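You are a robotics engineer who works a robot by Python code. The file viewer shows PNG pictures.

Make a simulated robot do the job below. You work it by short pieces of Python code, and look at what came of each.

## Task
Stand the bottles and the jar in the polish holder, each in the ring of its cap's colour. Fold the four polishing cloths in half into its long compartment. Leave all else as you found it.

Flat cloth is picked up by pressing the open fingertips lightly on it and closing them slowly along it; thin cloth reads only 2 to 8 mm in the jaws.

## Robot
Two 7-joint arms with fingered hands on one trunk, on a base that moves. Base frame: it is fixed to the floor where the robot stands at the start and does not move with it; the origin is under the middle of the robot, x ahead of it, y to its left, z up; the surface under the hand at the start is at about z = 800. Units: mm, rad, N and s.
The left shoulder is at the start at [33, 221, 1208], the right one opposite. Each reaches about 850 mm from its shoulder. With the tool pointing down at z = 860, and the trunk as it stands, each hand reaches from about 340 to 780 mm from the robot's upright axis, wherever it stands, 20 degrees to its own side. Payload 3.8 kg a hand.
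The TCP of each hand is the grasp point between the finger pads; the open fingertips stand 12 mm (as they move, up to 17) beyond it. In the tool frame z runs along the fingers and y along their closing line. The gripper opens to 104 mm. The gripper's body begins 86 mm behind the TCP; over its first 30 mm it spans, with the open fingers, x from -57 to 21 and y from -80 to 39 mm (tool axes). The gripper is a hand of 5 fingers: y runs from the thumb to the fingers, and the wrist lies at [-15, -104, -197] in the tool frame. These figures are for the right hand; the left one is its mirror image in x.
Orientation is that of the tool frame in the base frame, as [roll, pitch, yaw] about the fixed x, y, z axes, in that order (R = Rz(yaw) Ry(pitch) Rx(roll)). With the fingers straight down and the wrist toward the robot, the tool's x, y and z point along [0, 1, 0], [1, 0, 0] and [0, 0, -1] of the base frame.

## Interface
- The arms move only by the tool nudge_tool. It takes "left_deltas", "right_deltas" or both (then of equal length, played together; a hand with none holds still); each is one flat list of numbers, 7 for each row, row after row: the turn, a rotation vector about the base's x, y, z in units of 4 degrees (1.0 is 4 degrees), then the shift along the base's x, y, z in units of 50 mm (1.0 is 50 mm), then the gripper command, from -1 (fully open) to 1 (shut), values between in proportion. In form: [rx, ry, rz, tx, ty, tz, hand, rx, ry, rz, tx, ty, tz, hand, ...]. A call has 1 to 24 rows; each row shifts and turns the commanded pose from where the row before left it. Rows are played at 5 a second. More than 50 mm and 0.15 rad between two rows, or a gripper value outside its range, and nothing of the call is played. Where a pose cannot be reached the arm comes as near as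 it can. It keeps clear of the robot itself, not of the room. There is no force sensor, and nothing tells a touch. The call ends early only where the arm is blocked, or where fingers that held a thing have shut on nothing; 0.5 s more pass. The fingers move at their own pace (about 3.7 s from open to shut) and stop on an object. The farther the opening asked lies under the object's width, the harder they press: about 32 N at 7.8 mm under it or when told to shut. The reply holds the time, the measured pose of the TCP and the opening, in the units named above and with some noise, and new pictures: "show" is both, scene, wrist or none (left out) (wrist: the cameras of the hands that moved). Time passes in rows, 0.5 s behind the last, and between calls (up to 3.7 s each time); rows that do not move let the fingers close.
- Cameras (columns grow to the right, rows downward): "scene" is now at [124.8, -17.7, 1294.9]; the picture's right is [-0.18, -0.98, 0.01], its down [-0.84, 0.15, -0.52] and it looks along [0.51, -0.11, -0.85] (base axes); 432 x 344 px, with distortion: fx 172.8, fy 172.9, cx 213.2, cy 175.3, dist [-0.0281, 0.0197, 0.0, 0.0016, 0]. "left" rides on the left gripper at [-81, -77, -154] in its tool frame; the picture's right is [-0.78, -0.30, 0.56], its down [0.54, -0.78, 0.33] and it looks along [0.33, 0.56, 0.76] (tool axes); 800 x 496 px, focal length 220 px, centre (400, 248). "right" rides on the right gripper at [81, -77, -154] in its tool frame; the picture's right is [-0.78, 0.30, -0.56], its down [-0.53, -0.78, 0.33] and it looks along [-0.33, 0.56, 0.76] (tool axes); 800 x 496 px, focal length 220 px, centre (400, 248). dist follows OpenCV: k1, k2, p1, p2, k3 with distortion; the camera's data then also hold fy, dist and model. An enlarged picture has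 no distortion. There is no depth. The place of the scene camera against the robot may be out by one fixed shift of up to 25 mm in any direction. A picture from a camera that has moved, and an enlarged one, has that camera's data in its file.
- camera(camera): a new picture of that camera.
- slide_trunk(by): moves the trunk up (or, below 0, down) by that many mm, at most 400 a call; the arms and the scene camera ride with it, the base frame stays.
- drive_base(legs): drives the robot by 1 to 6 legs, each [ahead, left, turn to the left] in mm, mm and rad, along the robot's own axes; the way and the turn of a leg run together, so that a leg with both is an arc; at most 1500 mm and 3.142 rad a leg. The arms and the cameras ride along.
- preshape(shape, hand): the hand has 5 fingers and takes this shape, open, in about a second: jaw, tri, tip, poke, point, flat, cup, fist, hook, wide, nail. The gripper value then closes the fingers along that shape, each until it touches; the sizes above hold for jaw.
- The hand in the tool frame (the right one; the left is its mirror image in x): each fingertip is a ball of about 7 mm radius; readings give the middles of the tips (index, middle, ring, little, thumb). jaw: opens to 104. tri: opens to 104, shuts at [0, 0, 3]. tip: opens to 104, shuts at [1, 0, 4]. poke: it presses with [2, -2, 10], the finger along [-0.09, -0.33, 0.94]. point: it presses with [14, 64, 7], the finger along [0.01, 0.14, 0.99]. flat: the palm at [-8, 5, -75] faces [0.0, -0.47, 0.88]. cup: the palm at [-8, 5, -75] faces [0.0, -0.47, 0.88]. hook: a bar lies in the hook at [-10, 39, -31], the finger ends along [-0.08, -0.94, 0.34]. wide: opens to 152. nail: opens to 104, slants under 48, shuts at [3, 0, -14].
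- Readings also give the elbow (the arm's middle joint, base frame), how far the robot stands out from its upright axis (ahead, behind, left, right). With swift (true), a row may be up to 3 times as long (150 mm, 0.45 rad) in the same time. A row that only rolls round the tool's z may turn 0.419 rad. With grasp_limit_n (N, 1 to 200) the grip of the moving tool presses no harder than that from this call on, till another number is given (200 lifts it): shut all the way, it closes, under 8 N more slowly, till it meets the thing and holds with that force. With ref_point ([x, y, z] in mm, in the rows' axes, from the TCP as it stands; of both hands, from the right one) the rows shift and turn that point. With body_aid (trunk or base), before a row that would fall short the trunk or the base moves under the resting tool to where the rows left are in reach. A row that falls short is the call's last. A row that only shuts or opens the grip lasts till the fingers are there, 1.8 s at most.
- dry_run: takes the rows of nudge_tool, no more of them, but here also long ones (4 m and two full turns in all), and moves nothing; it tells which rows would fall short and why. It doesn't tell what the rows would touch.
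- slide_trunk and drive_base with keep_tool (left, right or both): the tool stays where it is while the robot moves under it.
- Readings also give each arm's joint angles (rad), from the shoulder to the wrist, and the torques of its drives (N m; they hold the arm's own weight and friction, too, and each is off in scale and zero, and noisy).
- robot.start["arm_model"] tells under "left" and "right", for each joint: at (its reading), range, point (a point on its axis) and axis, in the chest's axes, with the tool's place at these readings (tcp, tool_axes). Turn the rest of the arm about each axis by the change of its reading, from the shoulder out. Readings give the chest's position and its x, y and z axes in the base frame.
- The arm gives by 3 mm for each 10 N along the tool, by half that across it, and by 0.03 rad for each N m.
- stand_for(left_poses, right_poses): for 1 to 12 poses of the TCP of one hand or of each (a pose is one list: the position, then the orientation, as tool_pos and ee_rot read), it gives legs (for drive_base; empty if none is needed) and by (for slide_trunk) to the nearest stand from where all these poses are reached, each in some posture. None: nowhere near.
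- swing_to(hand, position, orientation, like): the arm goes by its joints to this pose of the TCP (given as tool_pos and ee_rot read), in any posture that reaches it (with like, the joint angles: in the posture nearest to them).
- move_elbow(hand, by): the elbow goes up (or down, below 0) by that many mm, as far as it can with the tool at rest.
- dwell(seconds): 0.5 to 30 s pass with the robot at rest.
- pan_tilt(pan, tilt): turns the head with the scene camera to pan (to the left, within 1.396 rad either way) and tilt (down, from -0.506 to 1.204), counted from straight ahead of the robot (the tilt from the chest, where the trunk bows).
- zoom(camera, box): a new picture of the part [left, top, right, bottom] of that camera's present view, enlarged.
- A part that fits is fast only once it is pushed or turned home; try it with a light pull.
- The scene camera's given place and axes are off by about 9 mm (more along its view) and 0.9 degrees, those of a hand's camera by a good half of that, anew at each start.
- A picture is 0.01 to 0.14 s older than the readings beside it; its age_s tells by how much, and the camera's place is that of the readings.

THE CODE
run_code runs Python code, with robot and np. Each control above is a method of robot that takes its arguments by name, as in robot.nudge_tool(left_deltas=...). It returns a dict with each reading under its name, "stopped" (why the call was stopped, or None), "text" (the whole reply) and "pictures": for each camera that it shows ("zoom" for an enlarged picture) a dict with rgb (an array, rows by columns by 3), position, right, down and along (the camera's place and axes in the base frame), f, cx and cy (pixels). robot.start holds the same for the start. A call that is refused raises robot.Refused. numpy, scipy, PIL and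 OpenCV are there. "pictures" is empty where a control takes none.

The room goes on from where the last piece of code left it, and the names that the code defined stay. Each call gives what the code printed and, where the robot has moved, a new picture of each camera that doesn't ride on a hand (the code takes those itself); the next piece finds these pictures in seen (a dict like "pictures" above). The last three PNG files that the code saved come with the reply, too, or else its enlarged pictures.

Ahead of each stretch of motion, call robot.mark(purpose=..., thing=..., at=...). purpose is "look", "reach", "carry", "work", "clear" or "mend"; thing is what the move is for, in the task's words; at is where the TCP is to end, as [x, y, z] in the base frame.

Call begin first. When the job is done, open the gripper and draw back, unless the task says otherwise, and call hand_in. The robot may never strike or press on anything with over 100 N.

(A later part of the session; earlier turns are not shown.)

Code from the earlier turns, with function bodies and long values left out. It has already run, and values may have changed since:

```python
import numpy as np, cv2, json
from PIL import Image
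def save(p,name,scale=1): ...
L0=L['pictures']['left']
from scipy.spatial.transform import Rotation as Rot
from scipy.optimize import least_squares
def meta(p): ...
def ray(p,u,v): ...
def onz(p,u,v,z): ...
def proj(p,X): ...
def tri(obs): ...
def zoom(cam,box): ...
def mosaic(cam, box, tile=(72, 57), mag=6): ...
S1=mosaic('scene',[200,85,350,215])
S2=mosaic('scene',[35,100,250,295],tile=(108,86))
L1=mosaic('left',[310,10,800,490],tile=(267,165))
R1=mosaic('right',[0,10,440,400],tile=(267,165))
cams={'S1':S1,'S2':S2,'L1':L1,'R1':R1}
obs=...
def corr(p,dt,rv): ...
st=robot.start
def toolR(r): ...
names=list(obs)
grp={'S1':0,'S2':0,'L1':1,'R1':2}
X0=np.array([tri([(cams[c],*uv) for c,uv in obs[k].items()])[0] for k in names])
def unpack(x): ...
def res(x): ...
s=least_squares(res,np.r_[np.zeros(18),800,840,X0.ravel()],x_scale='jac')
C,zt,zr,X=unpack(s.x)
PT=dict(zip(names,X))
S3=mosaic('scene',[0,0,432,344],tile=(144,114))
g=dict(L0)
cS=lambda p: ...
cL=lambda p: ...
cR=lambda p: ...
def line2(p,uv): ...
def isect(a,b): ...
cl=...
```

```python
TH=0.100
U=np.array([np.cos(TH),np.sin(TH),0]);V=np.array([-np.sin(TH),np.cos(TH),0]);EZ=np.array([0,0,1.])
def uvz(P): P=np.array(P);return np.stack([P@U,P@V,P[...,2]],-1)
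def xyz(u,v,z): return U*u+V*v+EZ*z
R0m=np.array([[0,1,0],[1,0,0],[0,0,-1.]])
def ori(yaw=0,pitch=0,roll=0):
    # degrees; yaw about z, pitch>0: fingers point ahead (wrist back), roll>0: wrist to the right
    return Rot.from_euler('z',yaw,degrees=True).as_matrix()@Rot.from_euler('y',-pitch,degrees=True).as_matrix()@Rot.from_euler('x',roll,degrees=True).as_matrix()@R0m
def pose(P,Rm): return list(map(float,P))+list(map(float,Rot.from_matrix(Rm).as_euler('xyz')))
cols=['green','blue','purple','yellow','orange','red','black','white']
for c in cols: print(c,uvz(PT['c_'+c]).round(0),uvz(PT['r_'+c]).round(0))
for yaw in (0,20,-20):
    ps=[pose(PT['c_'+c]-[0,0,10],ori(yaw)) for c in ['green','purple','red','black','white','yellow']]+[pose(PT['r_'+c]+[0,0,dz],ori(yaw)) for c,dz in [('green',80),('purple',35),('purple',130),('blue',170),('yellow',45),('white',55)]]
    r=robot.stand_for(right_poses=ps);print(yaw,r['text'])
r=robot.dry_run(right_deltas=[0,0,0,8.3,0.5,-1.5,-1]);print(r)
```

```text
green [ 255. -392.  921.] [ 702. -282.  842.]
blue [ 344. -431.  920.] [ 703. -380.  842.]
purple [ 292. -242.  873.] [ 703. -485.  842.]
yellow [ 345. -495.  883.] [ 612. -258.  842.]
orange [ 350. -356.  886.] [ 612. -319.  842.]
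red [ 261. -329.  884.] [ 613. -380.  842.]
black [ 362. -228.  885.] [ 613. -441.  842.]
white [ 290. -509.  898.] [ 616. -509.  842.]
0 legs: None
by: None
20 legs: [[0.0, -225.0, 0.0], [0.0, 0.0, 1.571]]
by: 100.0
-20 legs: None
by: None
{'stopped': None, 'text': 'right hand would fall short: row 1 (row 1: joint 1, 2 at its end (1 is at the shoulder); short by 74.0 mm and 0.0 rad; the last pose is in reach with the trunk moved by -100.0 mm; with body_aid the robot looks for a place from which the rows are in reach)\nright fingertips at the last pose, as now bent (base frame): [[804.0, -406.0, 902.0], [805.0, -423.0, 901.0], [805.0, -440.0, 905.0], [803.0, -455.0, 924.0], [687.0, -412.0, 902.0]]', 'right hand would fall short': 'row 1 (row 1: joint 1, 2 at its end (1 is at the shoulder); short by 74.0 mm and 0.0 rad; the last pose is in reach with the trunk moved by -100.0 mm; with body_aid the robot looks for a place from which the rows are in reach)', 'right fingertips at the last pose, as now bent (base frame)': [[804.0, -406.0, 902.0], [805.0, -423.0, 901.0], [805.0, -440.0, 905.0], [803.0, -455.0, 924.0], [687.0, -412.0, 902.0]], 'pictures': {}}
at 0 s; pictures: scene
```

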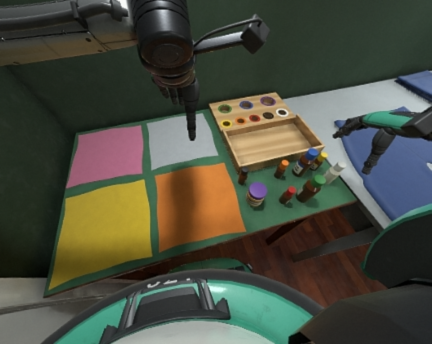

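```python
AM=robot.start['arm_model']
def rod(a,t):
    K=np.array([[0,-a[2],a[1]],[a[2],0,-a[0]],[-a[1],a[0],0]]);return np.eye(3)+np.sin(t)*K+(1-np.cos(t))*K@K
MD={}
for h in AM:
    m=AM[h];ax=np.array(m['axis']);ax/=np.linalg.norm(ax,axis=1)[:,None]
    Rt=np.array(m['tool_axes']).T;u_,_,vt=np.linalg.svd(Rt)
    MD[h]=dict(at=np.array(m['at']),rng=np.array(m['range']),pt=np.array(m['point']),ax=ax,tcp=np.array(m['tcp']),R=u_@vt)
def chest(r): return np.array(r['chest position']),np.array(r['chest axes']).T
def fk(h,q,ch):
    m=MD[h];Rm=ch[1].copy();t=ch[0].copy();pts=[];axs=[]
    for i in range(7):
        pts.append(Rm@m['pt'][i]+t);axs.append(Rm@m['ax'][i])
        Ri=rod(m['ax'][i],q[i]-m['at'][i]);t=t+Rm@(m['pt'][i]-Ri@m['pt'][i]);Rm=Rm@Ri
    return Rm@m['tcp']+t,Rm@m['R'],np.array(pts),np.array(axs)
def ik(h,P,Rm,ch,q0,it=60,mg=0.03,null=None):
    m=MD[h];q=np.array(q0,float);lo=m['rng'][:,0]+mg;hi=m['rng'][:,1]-mg
    for k in range(it):
        p,Rr,pts,axs=fk(h,q,ch)
        e=np.r_[(P-p)/300,Rot.from_matrix(Rm@Rr.T).as_rotvec()]
        if np.linalg.norm(e)<2e-4: break
        J=np.vstack([np.cross(axs,p-pts).T/300,axs.T]);w=np.ones(7)
        for _ in range(3):
            Jw=J*w;dq=w*(Jw.T@np.linalg.solve(Jw@Jw.T+1e-3*np.eye(6),e))
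            bad=((q<=lo+1e-6)&(dq<0))|((q>=hi-1e-6)&(dq>0))
            if not bad.any():break
            w[bad]=0
        n=np.abs(dq).max()
        if n>0.3:dq*=0.3/n
        q=np.clip(q+dq,lo,hi)
    p,Rr,pts,axs=fk(h,q,ch)
    return q,np.linalg.norm(P-p),np.linalg.norm(Rot.from_matrix(Rm@Rr.T).as_rotvec()),pts
ch0=chest(st)
for h in AM:
    p,Rr,pts,_=fk(h,st[h+'_joint angles'],ch0);print(p.round(1),st[h+'_tool_pos'],pts.round(0).tolist())
qR=np.array(st['right_joint angles'])
def best(h,P,Rm,ch,seeds):
    b=None
    for s_ in seeds:
        q,ep,er,pts=ik(h,np.array(P,float),Rm,ch,s_)
        if b is None or ep+300*er<b[1]+300*b[2]-0.5:b=(q,ep,er,pts)
    return b
seedsR=[qR,np.array([-0.3,0.8,0,1.2,0,-0.5,1.5]),np.array([1.0,0.6,-1.0,1.2,0,-0.5,1.5])]
T={'pGreen':PT['c_green']-[0,0,10],'pRed':PT['c_red']-[0,0,10],'pJar':PT['c_purple']-[0,0,10],'pBlack':PT['c_black']-[0,0,10],'pWhite':PT['c_white']-[0,0,10],
'rGreen':PT['r_green']+[0,0,80],'rBlue':PT['r_blue']+[0,0,80],'rPur':PT['r_purple']+[0,0,35],'rYel':PT['r_yellow']+[0,0,45],'rWhite':PT['r_white']+[0,0,55]}
for o in [(0,0,0),(20,0,0),(0,15,0),(0,30,0)]:
    print(o)
    for k,P in T.items():
        q,ep,er,pts=best('right',P,ori(*o),ch0,seedsR);print('  ',k,round(ep),round(er,2),q.round(2),pts[3].round(0))
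```

```text
[ 428.6  -43.6 1059.2] [428.9, -43.8, 1059.0] [[33.0, 152.0, 1208.0], [33.0, 221.0, 1208.0], [115.0, 253.0, 1209.0], [316.0, 299.0, 1216.0], [339.0, 194.0, 1230.0], [324.0, -27.0, 1256.0], [357.0, -28.0, 1212.0]]
[ 330.7 -436.9  979.3] [331.0, -437.2, 979.4] [[33.0, -152.0, 1208.0], [33.0, -221.0, 1208.0], [20.0, -275.0, 1276.0], [11.0, -418.0, 1424.0], [87.0, -446.0, 1351.0], [225.0, -451.0, 1176.0], [259.0, -451.0, 1132.0]]
(0, 0, 0)
   pGreen 11 0.02 [-0.01  2.4  -0.82  2.48 -0.47 -0.34  2.54] [  71. -435. 1406.]
   pRed 26 0.04 [-0.45  2.38 -0.45  2.48 -0.29 -0.61  2.53] [ 159. -432. 1369.]
   pJar 26 0.03 [-0.81  2.54  0.1   2.48  0.17 -0.87  2.43] [ 240. -385. 1337.]
   pBlack 0 0.0 [-0.77  2.54  0.24  2.41  0.4  -0.81  2.27] [ 235. -381. 1348.]
   pWhite 0 0.0 [ 0.15  2.16 -0.94  2.11 -0.46 -0.06  2.36] [  41. -478. 1350.]
   rGreen 0 0.0 [ 1.18  0.28 -0.68  0.78  0.56 -1.07  0.27] [ 299. -283. 1099.]
   rBlue 0 0.0 [ 1.28  0.34 -0.65  0.52  0.73 -0.96 -0.01] [ 304. -301. 1129.]
   rPur 43 0.04 [ 1.39  0.32 -0.81  0.06  1.1  -0.77 -0.42] [ 313. -293. 1154.]
   rYel 0 0.0 [ 0.84  0.49 -0.66  1.4   0.49 -1.22  0.51] [ 234. -344. 1032.]
   rWhite 0 0.0 [ 1.03  0.72 -0.6   0.86  0.97 -0.99 -0.13] [ 235. -401. 1094.]
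(20, 0, 0)
   pGreen 0 0.0 [ 0.31  2.26 -1.02  2.43 -0.59 -0.03  2.22] [  11. -462. 1374.]
   pRed 5 0.01 [-0.17  2.23 -0.66  2.48 -0.48 -0.35  2.23] [  97. -464. 1361.]
   pJar 14 0.02 [-0.69  2.49 -0.07  2.48 -0.21 -0.63  2.37] [ 215. -400. 1353.]
   pBlack 0 0.0 [-0.69  2.54  0.11  2.37  0.07 -0.53  2.23] [ 223. -385. 1361.]
   pWhite 0 0.0 [ 0.53  2.01 -1.15  1.97 -0.61  0.3   2.09] [   2. -497. 1303.]
   rGreen 0 0.0 [ 1.26  0.29 -0.72  0.62  0.91 -1.01 -0.25] [ 306. -285. 1119.]
   rBlue 13 0.01 [ 1.36  0.35 -0.79  0.36  1.15 -0.97 -0.54] [ 309. -302. 1148.]
   rPur 71 0.03 [ 1.38  0.39 -1.37  0.06  2.   -0.9  -0.93] [ 306. -305. 1139.]
   rYel 0 0.0 [ 0.9   0.57 -0.73  1.34  0.82 -1.09  0.1 ] [ 236. -363. 1050.]
   rWhite 0 0.0 [ 1.19  0.65 -0.66  0.54  1.28 -1.04 -0.74] [ 261. -384. 1121.]
(0, 15, 0)
   pGreen 19 0.04 [ 0.45  2.16 -1.35  2.48 -0.85 -0.49  2.48] [ -10. -479. 1340.]
   pRed 30 0.04 [ 0.08  1.89 -1.07  2.48 -0.67 -0.78  2.24] [  48. -506. 1275.]
   pJar 35 0.02 [-1.12  2.4   0.14  2.48 -0.25 -1.32  2.49] [ 248. -415. 1259.]
   pBlack 0 0.0 [-0.96  2.38  0.28  2.48  0.01 -1.18  2.34] [ 235. -417. 1292.]
   pWhite 0 0.0 [ 0.91  2.05 -1.61  2.15 -0.87 -0.14  2.42] [ -48. -493. 1281.]
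   rGreen 0 0.0 [ 0.98  0.42 -0.69  1.13  0.41 -0.89  0.47] [ 262. -322. 1054.]
   rBlue 0 0.0 [ 1.03  0.54 -0.67  0.99  0.65 -0.77  0.23] [ 258. -355. 1074.]
   rPur 0 0.0 [ 1.24  0.44 -0.71  0.28  1.23 -0.53 -0.51] [ 293. -327. 1121.]
   rYel 0 0.0 [ 0.68  0.58 -0.65  1.59  0.27 -1.    0.67] [ 195. -366. 1010.]
   rWhite 0 0.0 [ 0.83  0.9  -0.66  1.14  1.04 -0.64  0.03] [ 184. -439. 1082.]
(0, 30, 0)
   pGreen 7 0.01 [ 0.94  2.12 -1.95  2.48 -1.26 -0.66  2.5 ] [ -72. -484. 1284.]
   pRed 10 0.02 [ 0.48  1.78 -1.66  2.48 -1.09 -1.04  2.3 ] [  19. -513. 1236.]
   pJar 12 0.02 [-0.02  1.38 -1.09  2.48 -0.9  -1.18  1.88] [  39. -502. 1125.]
   pBlack 0 0.0 [-0.29  1.04 -0.52  2.45 -0.6  -0.99  1.41] [-1.00e+00 -4.66e+02  1.05e+03]
   pWhite 0 0.0 [ 1.41  2.12 -2.11  2.11 -1.65 -0.3   2.94] [ -96. -484. 1224.]
   rGreen 0 0.0 [ 0.83  0.49 -0.7   1.29  0.11 -0.66  0.74] [ 231. -342. 1027.]
   rBlue 0 0.0 [ 0.89  0.66 -0.76  1.16  0.4  -0.48  0.59] [ 225. -384. 1057.]
   rPur 0 0.0 [ 1.36  0.71 -1.82  0.7   1.21  0.05  0.55] [ 262. -389. 1132.]
   rYel 0 0.0 [ 0.52  0.61 -0.63  1.68 -0.08 -0.76  0.91] [ 160. -374.  992.]
   rWhite 0 0.0 [ 0.86  1.07 -0.99  1.26  0.71 -0.19  0.61] [ 157. -466. 1104.]
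at 0 s; pictures: none, as the robot has not moved
```

```python
from scipy.ndimage import map_coordinates, gaussian_filter
def fimg(p):
    if '_f' not in p: p['_f']=cv2.GaussianBlur(p['rgb'].astype(np.float32),(0,0),0.9)
    return p['_f']
def meta(p): return {k:v for k,v in p.items() if k not in('rgb','_f')}
def samp(p,uv):
    im=fimg(p);uv=np.asarray(uv,np.float32);sh=uv.shape[:-1]
    o=cv2.remap(im,uv[...,0].reshape(1,-1) if uv[...,0].size<32000 else uv[...,0].reshape(sh[0],-1),uv[...,1].reshape(1,-1) if uv[...,0].size<32000 else uv[...,1].reshape(sh[0],-1),cv2.INTER_LINEAR,borderValue=0)
    return o.reshape(*sh,3)
def basis(a):
    a=np.array(a,float);a/=np.linalg.norm(a);e1=np.cross([0,1,0],a);e1/=np.linalg.norm(e1);return e1,np.cross(a,e1),a
def circ(c,r,a=(0,0,1),n=48):
    e1,e2,_=basis(a);t=np.linspace(0,2*np.pi,n,endpoint=False)
    return np.array(c)+r*(np.outer(np.cos(t),e1)+np.outer(np.sin(t),e2))
def edges(p,uv,nrm,k,score=None,thr=6):
    s=np.arange(-k,k+0.01,0.5);tg=np.stack([-nrm[:,1],nrm[:,0]],1)
    col=sum(samp(p,uv[:,None]+nrm[:,None]*s[None,:,None]+tg[:,None]*o) for o in(-1.5,0,1.5))/3
    if score is None: g=np.linalg.norm(col[:,3:]-col[:,:-3],axis=2)
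    else: sc=score(col);g=(sc[:,:-3]-sc[:,3:])
    sm=(s[3:]+s[:-3])/2;gw=g*np.exp(-0.5*(sm/(1.2*k))**2)
    i=np.clip(gw.argmax(1),1,len(sm)-2);a=np.arange(len(uv));g0,g1,g2=g[a,i-1],g[a,i],g[a,i+1]
    d=np.clip(0.5*(g0-g2)/np.minimum(g0-2*g1+g2,-1e-6),-1,1)*0.5
    H,W=p['rgb'].shape[:2];ok=(g1>thr)&(uv[:,0]>k+4)&(uv[:,1]>k+4)&(uv[:,0]<W-k-4)&(uv[:,1]<H-k-4)&(i>1)&(i<len(sm)-2)&(col.sum(2).min(1)>0.5)
    return uv+nrm*(sm[i]+d)[:,None],ok
def normals(uv):
    t=np.roll(uv,-1,0)-np.roll(uv,1,0);n=np.stack([t[:,1],-t[:,0]],1);n/=np.linalg.norm(n,axis=1)[:,None]
    if ((uv-uv.mean(0))*n).sum()<0:n=-n
    return n
def rays(p,uv):
    d=np.outer((uv[:,0]-p['cx'])/p['f'],p['right'])+np.outer((uv[:,1]-p['cy'])/p['f'],p['down'])+np.array(p['along'])
    return d/np.linalg.norm(d,axis=1)[:,None]
def onzs(p,uv,z):
    d=rays(p,uv);o=np.array(p['position']);return o+d*((z-o[2])/d[:,2])[:,None]
def fitcirc(p,c,r,ks=(5,3,2.5),score=None):
    c=np.array(c,float)
    for k in ks:
        uv=proj(p,circ(c,r));e,ok=edges(p,uv,normals(uv),k,score);X=onzs(p,e[ok],c[2])
        if ok.sum()<10: return c,r,e[ok],9
        s=least_squares(lambda x:np.hypot(X[:,0]-x[0],X[:,1]-x[1])-x[2],[c[0],c[1],r],loss='cauchy',f_scale=0.4)
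        c[:2]=s.x[:2];r=s.x[2]
    return c,r,e[ok],np.median(np.abs(s.fun))
def overlay(p,polys,name,box=None,scale=1,pts=()):
    im=p['rgb'];x0=y0=0
    if box is not None:
        x0,y0,x1,y1=[int(b) for b in box];x0=max(x0,0);y0=max(y0,0);im=im[y0:y1,x0:x1]
    im=cv2.resize(im,None,fx=scale,fy=scale,interpolation=cv2.INTER_CUBIC).copy()
    tr=lambda uv:((np.array(uv)-[x0,y0]+0.5)*scale-0.5)
    for P in polys:
        cv2.polylines(im,[np.round(tr(proj(p,P))*16).astype(np.int32)],True,(0,255,255),1,cv2.LINE_AA,4)
    for uv in pts:
        for a in tr(uv): cv2.circle(im,(int(round(a[0]*16)),int(round(a[1]*16))),24,(255,0,255),-1,cv2.LINE_AA,4)
    if name: Image.fromarray(im).save(name)
    return im
ro0=dict(green=27,blue=27,purple=33,yellow=21,orange=21,red=21,black=21,white=24)
pl=[]
for c in cols:
    out=[]
    for p in (cS(S1),cL(L1),cR(R1)):
        a=fitcirc(p,PT['r_'+c],ro0[c],ks=(4,3,2.5));b=fitcirc(p,a[0],a[1]-7.5,ks=(3,2.5))
        out.append(f'{a[0][:2].round(1)} ro {a[1]:.1f} ri {b[1]:.1f} ({a[3]:.2f})')
        if p['rgb'] is L1['rgb']: pl+=[circ(a[0],a[1]),circ(b[0],b[1])]
    print(c,*out)
overlay(cL(L1),pl,'o.png',box=(400,50,1100,600),scale=1.8)
print(tri([(cS(S3),752,802),(cR(R1),590,1065)]))
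```

```text
green [ 728.3 -210.1] ro 30.0 ri 22.3 (0.13) [ 728.8 -209.7] ro 29.8 ri 22.4 (0.09) [ 727.7 -210.7] ro 29.8 ri 22.3 (0.09)
blue [ 738.6 -308.2] ro 30.0 ri 22.2 (0.09) [ 735.3 -308.2] ro 26.4 ri 19.2 (0.28) [ 738.4 -308.4] ro 29.8 ri 22.1 (0.11)
purple [ 749.4 -412.2] ro 35.0 ri 27.0 (0.20) [ 749.9 -412.3] ro 35.0 ri 27.3 (0.13) [ 749.6 -412.3] ro 34.9 ri 26.9 (0.13)
yellow [ 635.8 -195.6] ro 23.0 ri 15.0 (0.07) [ 636.2 -195.1] ro 23.0 ri 15.0 (0.07) [ 635.5 -196.1] ro 22.9 ri 15.0 (0.07)
orange [ 641.7 -256.2] ro 23.2 ri 15.0 (0.11) [ 642.3 -255.8] ro 23.1 ri 14.9 (0.08) [ 641.5 -256.7] ro 23.1 ri 14.9 (0.11)
red [ 648.1 -317. ] ro 23.1 ri 14.7 (0.12) [ 648.6 -316.7] ro 23.0 ri 14.8 (0.07) [ 648.1 -317.3] ro 23.0 ri 14.7 (0.10)
black [ 654.5 -377.8] ro 23.0 ri 15.8 (0.16) [ 654.9 -377.7] ro 23.0 ri 15.9 (0.07) [ 654.6 -378. ] ro 23.0 ri 15.8 (0.09)
white [ 664.7 -444.4] ro 26.2 ri 18.1 (0.07) [ 664.9 -444.6] ro 26.3 ri 18.1 (0.08) [ 664.9 -444.6] ro 26.2 ri 18.0 (0.08)
(array([ 162.88963315, -280.11249525,  185.1780807 ]), [1.2753163223972748, 1.2753163223972848])
at 0 s; pictures: o.png
```

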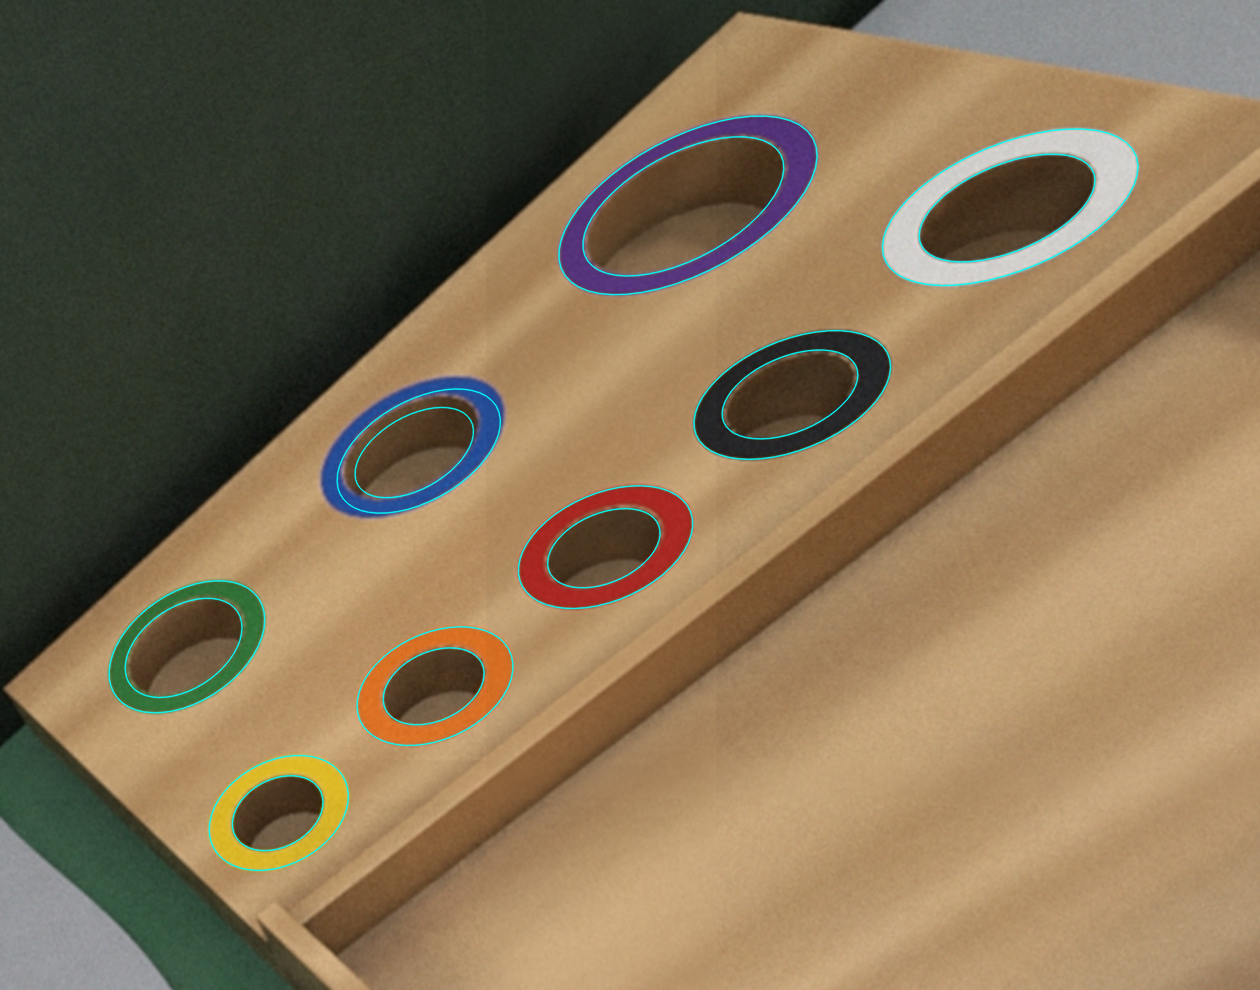

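```python
def cyl_outline(p,b,a,r,h0,h1,n=40):
    """outline of a cylinder in the picture: 3D rim points, their pixels, outward normals, part label"""
    e1,e2,a=basis(a);o=np.array(p['position'])-b;s=o@a;x,y=o@e1,o@e2;d=np.hypot(x,y);ph=np.arctan2(y,x)
    return ph,np.arccos(min(1,r/d))
def cyl_pts(p,b,a,r,h0,h1,parts='tbs',n=20):
    e1,e2,a=basis(a);o=np.array(p['position'])-b;x,y=o@e1,o@e2;d=np.hypot(x,y);ph=np.arctan2(y,x);w=np.arccos(min(1,r/d))
    rad=lambda t:np.outer(np.cos(t),e1)+np.outer(np.sin(t),e2);tan=lambda t:-np.outer(np.sin(t),e1)+np.outer(np.cos(t),e2)
    P=[];Tn=[]
    if 't' in parts: t=ph+np.linspace(w+0.15,2*np.pi-w-0.15,n);P.append(b+a*h1+r*rad(t));Tn.append(tan(t))
    if 'b' in parts: t=ph+np.linspace(-w*0.92,w*0.92,n);P.append(b+a*h0+r*rad(t));Tn.append(tan(t))
    if 's' in parts:
        hs=np.linspace(h0+0.12*(h1-h0),h1-0.12*(h1-h0),n//2+2)
        for sg in(1,-1): P.append(b+np.outer(hs,a)+r*rad(np.array([ph+sg*w])));Tn.append(np.tile(a,(len(hs),1)))
    P=np.vstack(P);Tn=np.vstack(Tn);uv=proj(p,P);t=proj(p,P+0.1*Tn)-uv;nr=np.stack([t[:,1],-t[:,0]],1);nr/=np.linalg.norm(nr,axis=1)[:,None]
    c=proj(p,b+a*(h0+h1)/2)[0];nr*=np.sign(((uv-c)*nr).sum(1))[:,None]
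    return P,uv,nr
def bottle_pts(p,top,a,sh):
    rb,hb,rc,hc,H=sh;a=np.array(a,float);a/=np.linalg.norm(a);b=np.array(top)-a*H
    A=cyl_pts(p,b,a,rc,H-hc,H,'tbs');B=cyl_pts(p,b,a,rb,0,hb,'bs')
    return np.vstack([A[1],B[1]]),np.vstack([A[2],B[2]]),np.r_[np.zeros(len(A[1])),np.ones(len(B[1]))]
SH={'green':[20.5,80,15,22,111],'blue':[20.5,80,15,22,110],'purple':[25.5,48,26,13,63],'white':[16.5,60,12,19,87]}
for c in('yellow','orange','red','black'):SH[c]=[13.5,46,10.5,19,75]
views={c:['S1','R1'] for c in cols}
for c in('black','orange','purple'):views[c].append('L1')
cc={'S1':cS(S1),'L1':cL(L1),'R1':cR(R1)}
TOP={}
allp={k:[] for k in cc}
for c in cols:
    x=np.r_[PT['c_'+c],SH[c][0],SH[c][2],SH[c][3],SH[c][4]]
    mk=lambda x:(x[:3],(0,0,1),[x[3],SH[c][1],x[4],x[5],x[6]])
    for k in(7,5,3):
        E={}
        for v in views[c]:
            uv,nr,lb=bottle_pts(cc[v],*mk(x));E[v]=edges(cc[v],uv,nr,k,thr=5)
        def rs(x):
            r=[]
            for v in views[c]:
                uv,nr,lb=bottle_pts(cc[v],*mk(x));e,ok=E[v];r+=list(((e-uv)*nr).sum(1)[ok])
            return np.r_[r,(x[2]-x[6]-zt)*1.0]
        s=least_squares(rs,x,loss='cauchy',f_scale=0.7);x=s.x
    TOP[c]=x[:3].copy();SH[c]=mk(x)[2];print(c,x.round(1),'base z',round(x[2]-x[6],1),np.median(abs(s.fun)).round(2))
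    for v in views[c]: allp[v].append(bottle_pts(cc[v],*mk(x))[0])
overlay(cc['S1'],[],'o.png',box=(200,360,900,760),scale=2,pts=allp['S1'])
overlay(cc['R1'],[],'o2.png',box=(220,330,1240,980),scale=1.4,pts=allp['R1']);
```

```text
green [ 293.3 -365.7  920.8   20.2   14.8   22.1  111.2] base z 809.6 0.39
blue [ 385.1 -394.5  921.    20.6   14.9   22.6  110.6] base z 810.4 0.37
purple [ 315.6 -211.7  873.2   25.7   25.2   16.1   61.7] base z 811.5 0.5
yellow [ 393.4 -458.1  884.1   13.2   10.6   22.6   75.3] base z 808.8 0.21
orange [ 384.8 -319.8  884.8   13.1   10.5   22.5   75.7] base z 809.1 0.37
red [ 293.1 -301.1  884.9   13.5   10.4   22.6   73.6] base z 811.3 0.39
black [ 383.4 -191.1  884.7   13.6   10.4   22.8   73.8] base z 810.9 0.45
white [ 339.6 -475.8  899.6   17.    12.4   24.    90.8] base z 808.8 0.4
at 0 s; pictures: o.png, o2.png
```

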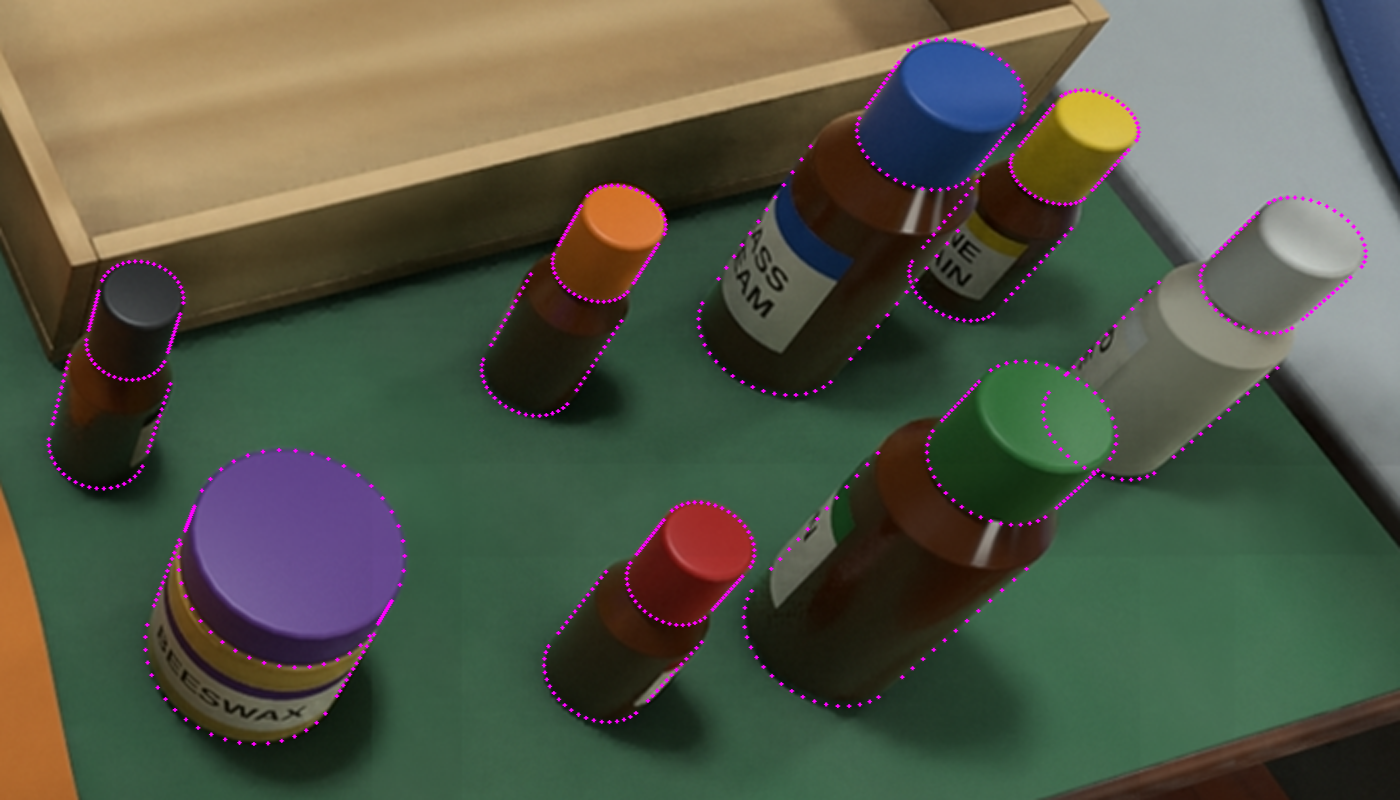

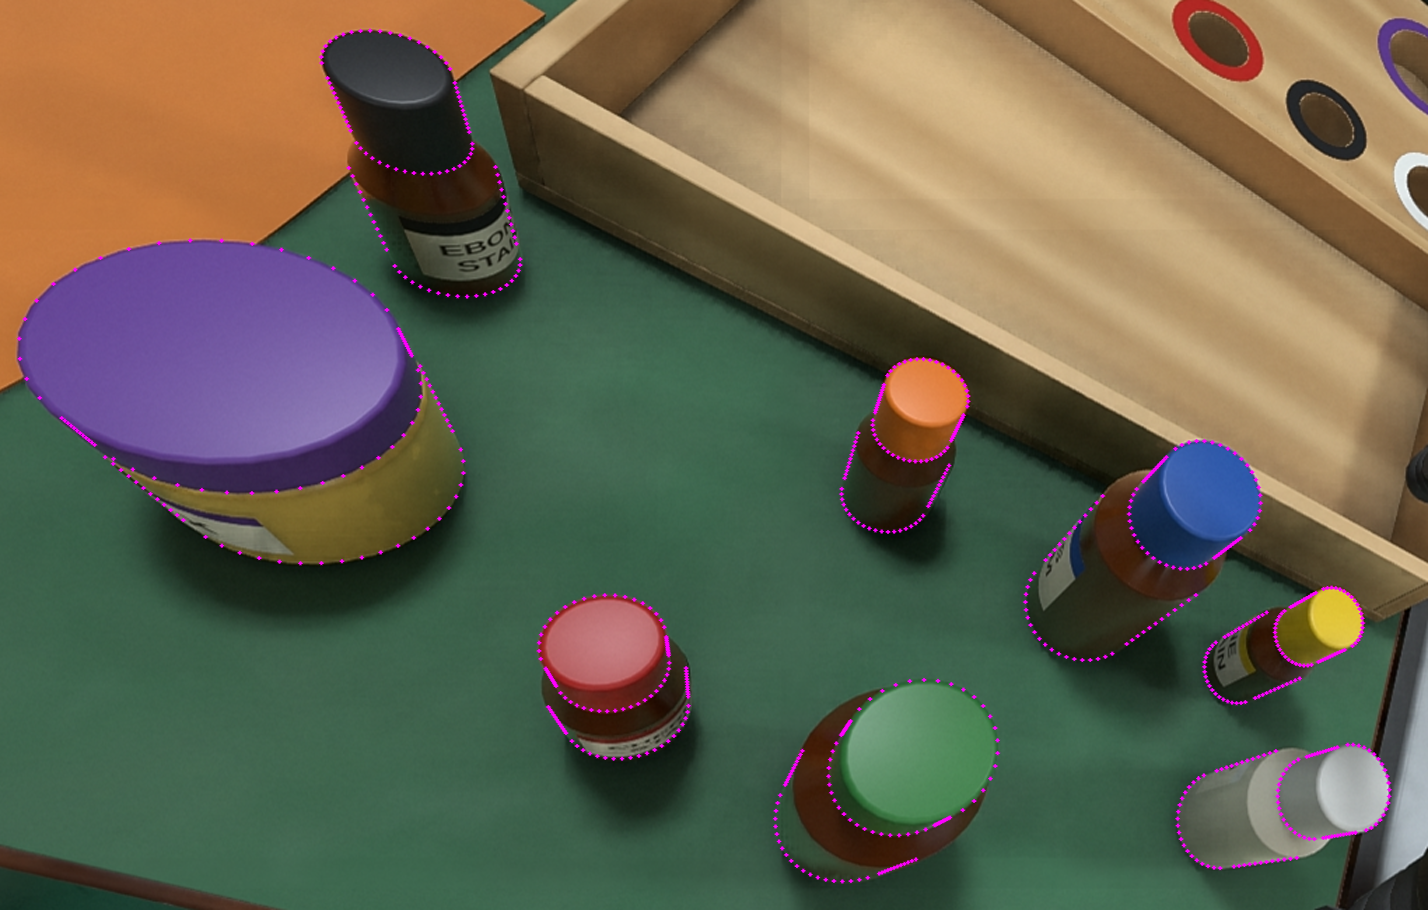

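```python
def tipsW(r,h):
    return np.array(r[h+'_tool_pos'])+np.array(r[h+'_fingertips'])@toolR(r[h+'_ee_rot']).T
def ball(p,c,r=7): return circ(c,r,np.array(c)-np.array(p['position']),24)
def gam(p,g=0.55):
    q=meta(p);q['rgb']=(255*(p['rgb']/255.)**g).astype(np.uint8);return q
Rz=mosaic('right',[350,190,520,390],tile=(134,83))
tw=tipsW(st,'right')
overlay(gam(cR(Rz)),[ball(cR(Rz),t) for t in tw],'o.png',box=(0,0,1000,1250),scale=1)
overlay(gam(cS(S1)),[ball(cS(S1),t) for t in tw],'o2.png',box=(770,150,1200,570),scale=2.5);
Lz=mosaic('left',[330,190,480,400],tile=(134,83))
overlay(gam(cL(Lz)),[ball(cL(Lz),t) for t in tipsW(st,'left')],'o3.png',box=(0,0,1000,1300),scale=1);
```

```text
at 0 s; pictures: o.png, o2.png, o3.png
```

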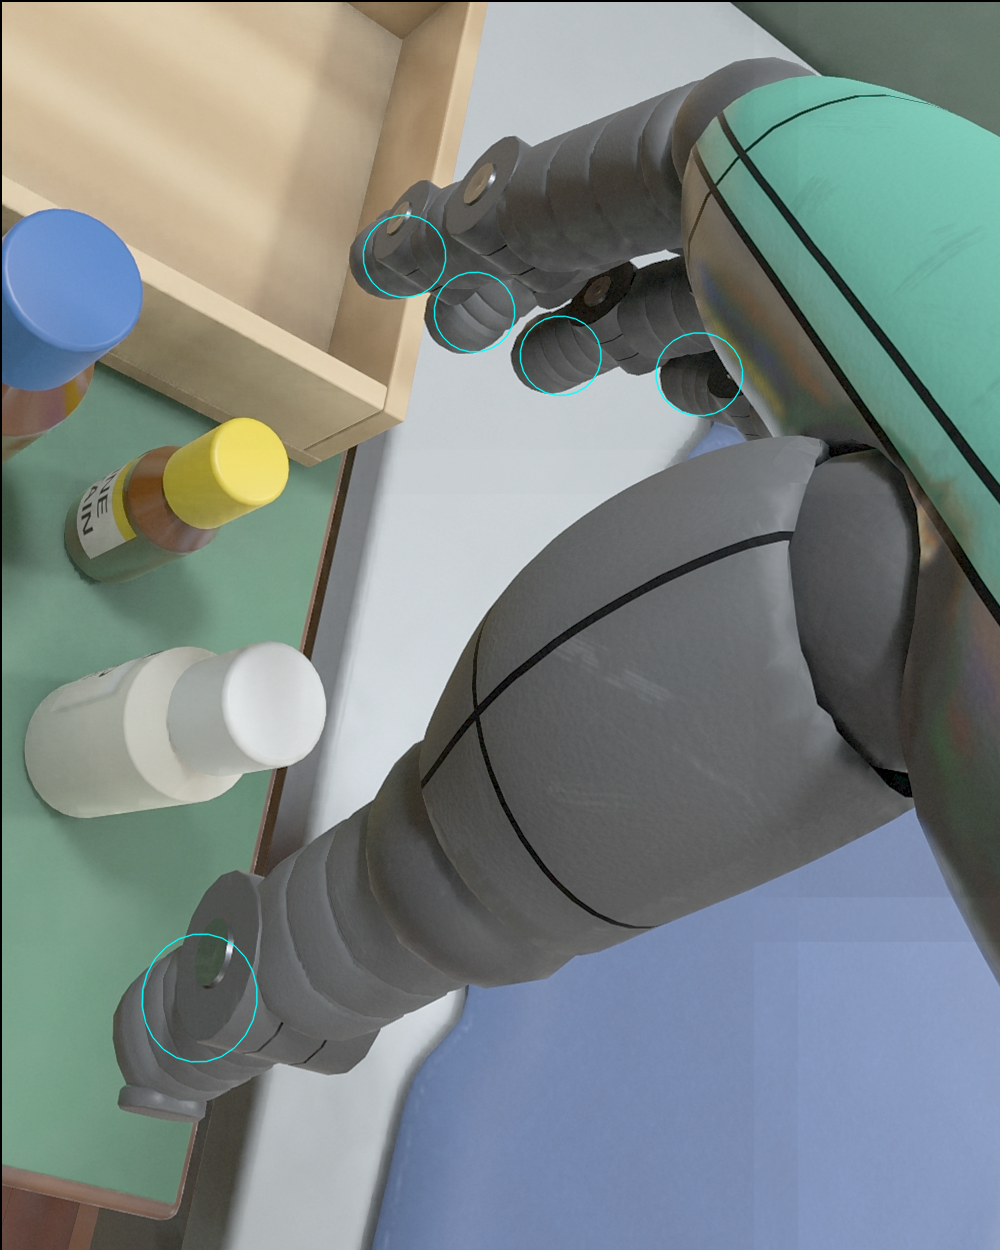

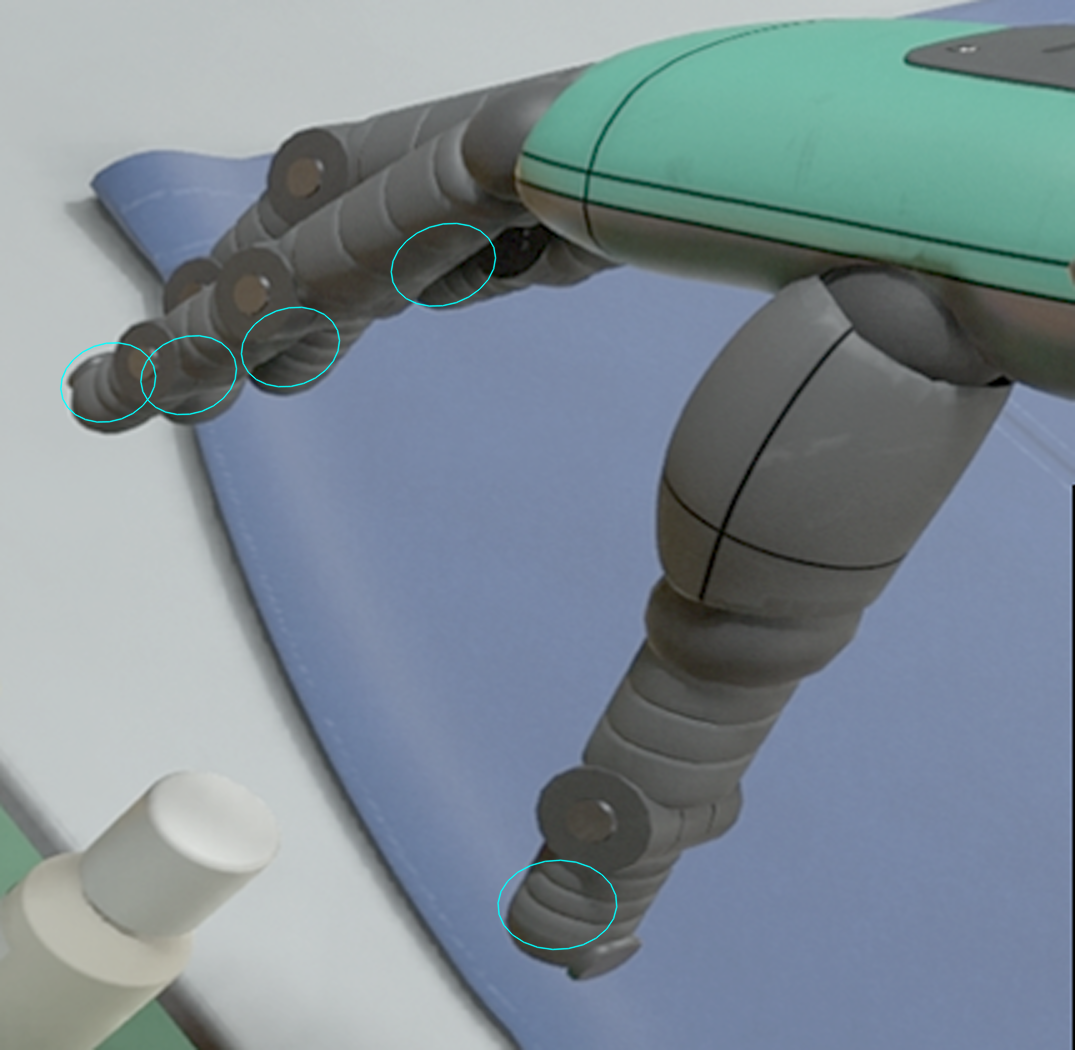

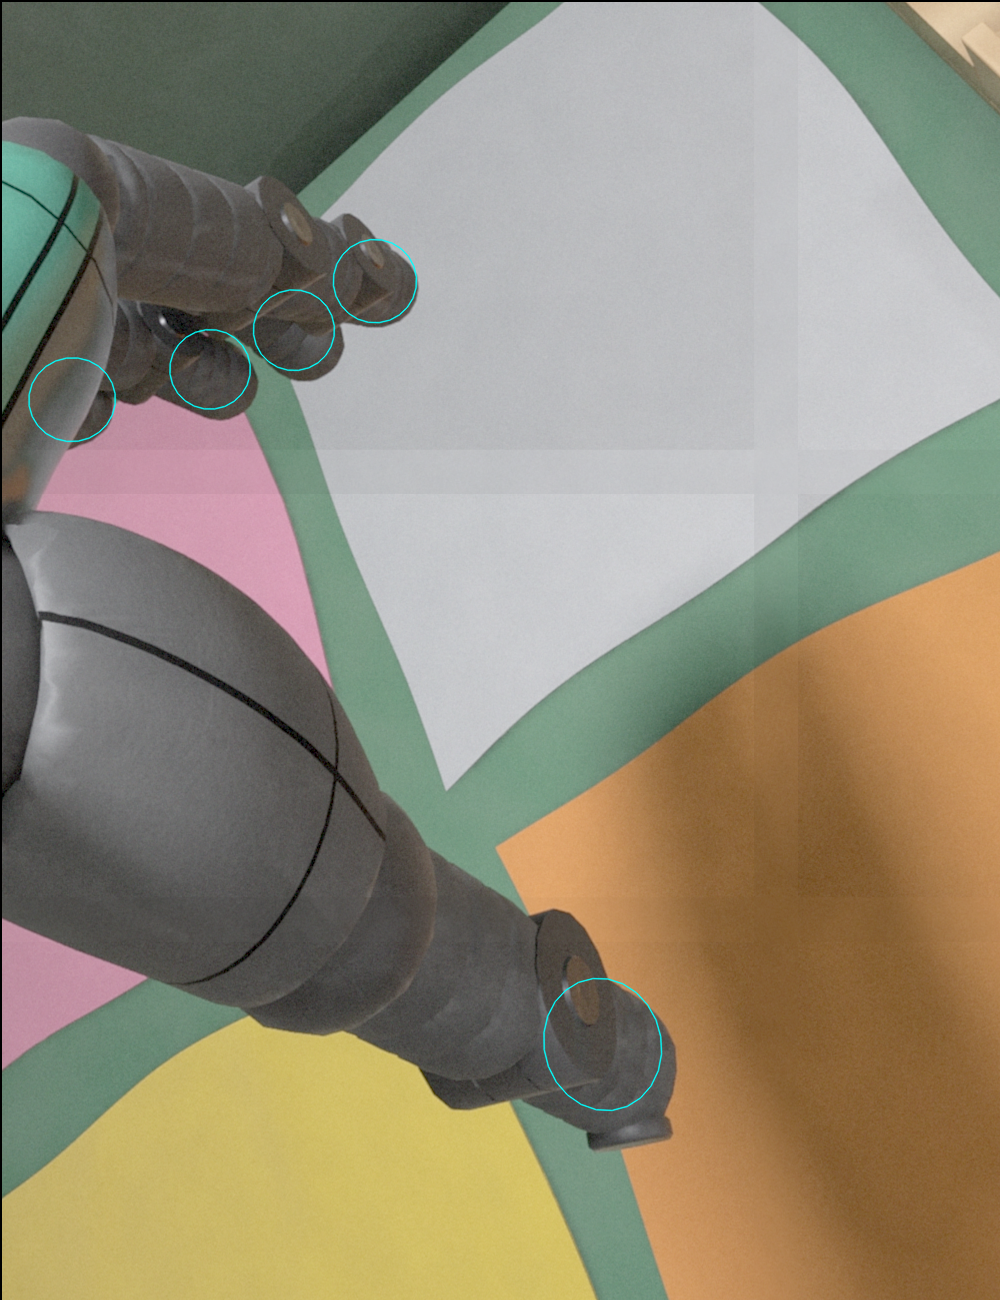

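```python
for i,(a,b) in enumerate([((392,258),(108,393)),((465,313),(192,384)),((551,354),(292,355)),((172,1030),(563,920))]):
    X_,r_=tri([(cR(Rz),*a),(cS(S1),770+b[0]/2.5,150+b[1]/2.5)]);print((X_-tw[[0,1,2,4][i]]).round(1),np.round(r_,1))
RING={};RO={}
ro0.update(green=30,blue=30,purple=35,yellow=23,orange=23,red=23,black=23,white=26.2)
for c in cols:
    a=[fitcirc(p,PT['r_'+c]+[1,0,0],ro0[c],ks=(3,2.5)) for p in (cS(S1),cL(L1),cR(R1))]
    RING[c]=np.mean([x[0] for x in a],0);RO[c]=np.mean([x[1] for x in a])
print({c:RING[c].round(1).tolist() for c in cols})
def chest_at(u,v,hd,ref=None):
    ref=ref or st
    x,y,h0=ref['robot x, y, heading'];cp,cRm=chest(ref);Rz_=Rot.from_euler('z',hd-h0).as_matrix()
    return xyz(u,v,0)+Rz_@(cp-[x,y,0]),Rz_@cRm
def margin(h,q):
    rg=MD[h]['rng'];m=np.minimum(q-rg[:,0],rg[:,1]-q);m[3]=min(rg[3,1]-q[3],(q[3]-0.35));return m.min()
def scan(h,P,Rm,ch,seeds):
    b=(-1,None,None)
    for s_ in seeds:
        q,ep,er,pts=ik(h,np.array(P,float),Rm,ch,s_,it=40,mg=0.12)
        if ep<1 and er<0.01:
            m=margin(h,q)
            if m>b[0]: b=(m,q,pts)
    return b
for (u,v,hd) in [(0,-100,0.1),(0,-150,0.1),(0,-200,0.1),(0,-120,0.2),(20,-100,0.1)]:
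    ch=chest_at(u,v,hd);print('base',u,v,hd)
    for c in cols:
        pk=[y for y in range(-15,121,15) if scan('right',TOP[c]-[0,0,10],ori(y+5.7),ch,seedsR)[0]>0.05 and scan('right',TOP[c]+[0,0,100],ori(y+5.7),ch,seedsR)[0]>0.05]
        pl=[y for y in range(-45,61,15) if scan('right',np.r_[RING[c][:2],TOP[c][2]],ori(y+5.7),ch,seedsR[1:])[0]>0.05]
        print('  ',c,pk,pl)
```

```text
[-3.6  2.8  1.4] [0.3 0.3]
[-4.1  3.4  2.5] [0.3 0.3]
[-4.3  4.5  3.1] [0.4 0.4]
[-4.5  3.7  2.6] [0.4 0.4]
{'green': [728.3, -210.2, 842.3], 'blue': [738.7, -308.2, 842.3], 'purple': [749.7, -412.3, 842.3], 'yellow': [635.8, -195.6, 842.2], 'orange': [641.8, -256.2, 842.3], 'red': [648.3, -317.0, 842.3], 'black': [654.7, -377.8, 842.3], 'white': [664.9, -444.6, 842.3]}
base 0 -100 0.1
   green [90, 105, 120] [-45, -30, -15, 0, 15, 30, 45]
   blue [30, 45, 60, 75, 90, 105, 120] [-45, -30, -15, 0, 15, 30]
   purple [105, 120] [-45, -30, -15, 0]
   yellow [0, 15, 30, 45, 60, 75, 90, 105, 120] [-45, -30, -15, 0, 15, 30, 45, 60]
   orange [45, 60, 75, 90, 105, 120] [-45, -30, -15, 0, 15, 30, 45, 60]
   red [105, 120] [-45, -30, -15, 0, 15, 30, 45, 60]
   black [60, 75, 90, 105, 120] [-45, -30, -15, 0, 15, 30, 45, 60]
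   white [30, 45, 60, 75, 90, 105, 120] [-45, -30, -15, 0, 15, 30, 45]
base 0 -150 0.1
   green [105, 120] [-45, -30, -15, 0, 15, 30, 45]
   blue [45, 60, 75, 90, 105, 120] [-45, -30, -15, 0, 15, 30]
   purple [105, 120] [-45, -30, -15, 0, 15]
   yellow [30, 45, 60, 75, 90, 105, 120] [-45, -30, -15, 0, 15, 30, 45, 60]
   orange [60, 75, 90, 105, 120] [-45, -30, -15, 0, 15, 30, 45, 60]
   red [120] [-45, -30, -15, 0, 15, 30, 45, 60]
   black [60, 75, 90, 105, 120] [-45, -30, -15, 0, 15, 30, 45, 60]
   white [45, 60, 75, 90, 105, 120] [-45, -30, -15, 0, 15, 30, 45, 60]
base 0 -200 0.1
   green [120] [-30, -15, 0, 15, 30, 45]
   blue [60, 75, 90, 105, 120] [-45, -30, -15, 0, 15, 30, 45]
   purple [90, 105, 120] [-45, -30, -15, 0, 15, 30]
   yellow [45, 60, 75, 90, 105, 120] [-45, -30, -15, 0, 15, 30, 45, 60]
   orange [75, 90, 105, 120] [-45, -30, -15, 0, 15, 30, 45, 60]
   red [120] [-45, -30, -15, 0, 15, 30, 45, 60]
   black [-15, 0, 45, 60, 75, 90, 105, 120] [-45, -30, -15, 0, 15, 30, 45, 60]
   white [60, 75, 90, 105, 120] [-45, -30, -15, 0, 15, 30, 45, 60]
base 0 -120 0.2
   green [105, 120] [-45, -30, -15, 0, 15, 30, 45, 60]
   blue [45, 60, 75, 90, 105, 120] [-45, -30, -15, 0, 15, 30, 45]
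   purple [120] [-45, -30, -15, 0, 15]
   yellow [30, 45, 60, 75, 90, 105, 120] [-45, -30, -15, 0, 15, 30, 45, 60]
   orange [60, 75, 90, 105, 120] [-45, -30, -15, 0, 15, 30, 45, 60]
   red [120] [-45, -30, -15, 0, 15, 30, 45, 60]
   black [75, 90, 105, 120] [-45, -30, -15, 0, 15, 30, 45, 60]
   white [30, 45, 60, 75, 90, 105, 120] [-45, -30, -15, 0, 15, 30, 45, 60]
base 20 -100 0.1
   green [105, 120] [-45, -30, -15, 0, 15, 30, 45]
   blue [45, 60, 75, 90, 105, 120] [-45, -30, -15, 0, 15, 30, 45]
   purple [105, 120] [-45, -30, -15, 0, 15]
   yellow [15, 30, 45, 60, 75, 90, 105, 120] [-45, -30, -15, 0, 15, 30, 45, 60]
   orange [60, 75, 90, 105, 120] [-45, -30, -15, 0, 15, 30, 45, 60]
   red [120] [-45, -30, -15, 0, 15, 30, 45, 60]
   black [75, 90, 105, 120] [-45, -30, -15, 0, 15, 30, 45, 60]
   white [30, 45, 60, 75, 90, 105, 120] [-45, -30, -15, 0, 15, 30, 45, 60]
at 0 s; pictures: none, as the robot has not moved
```

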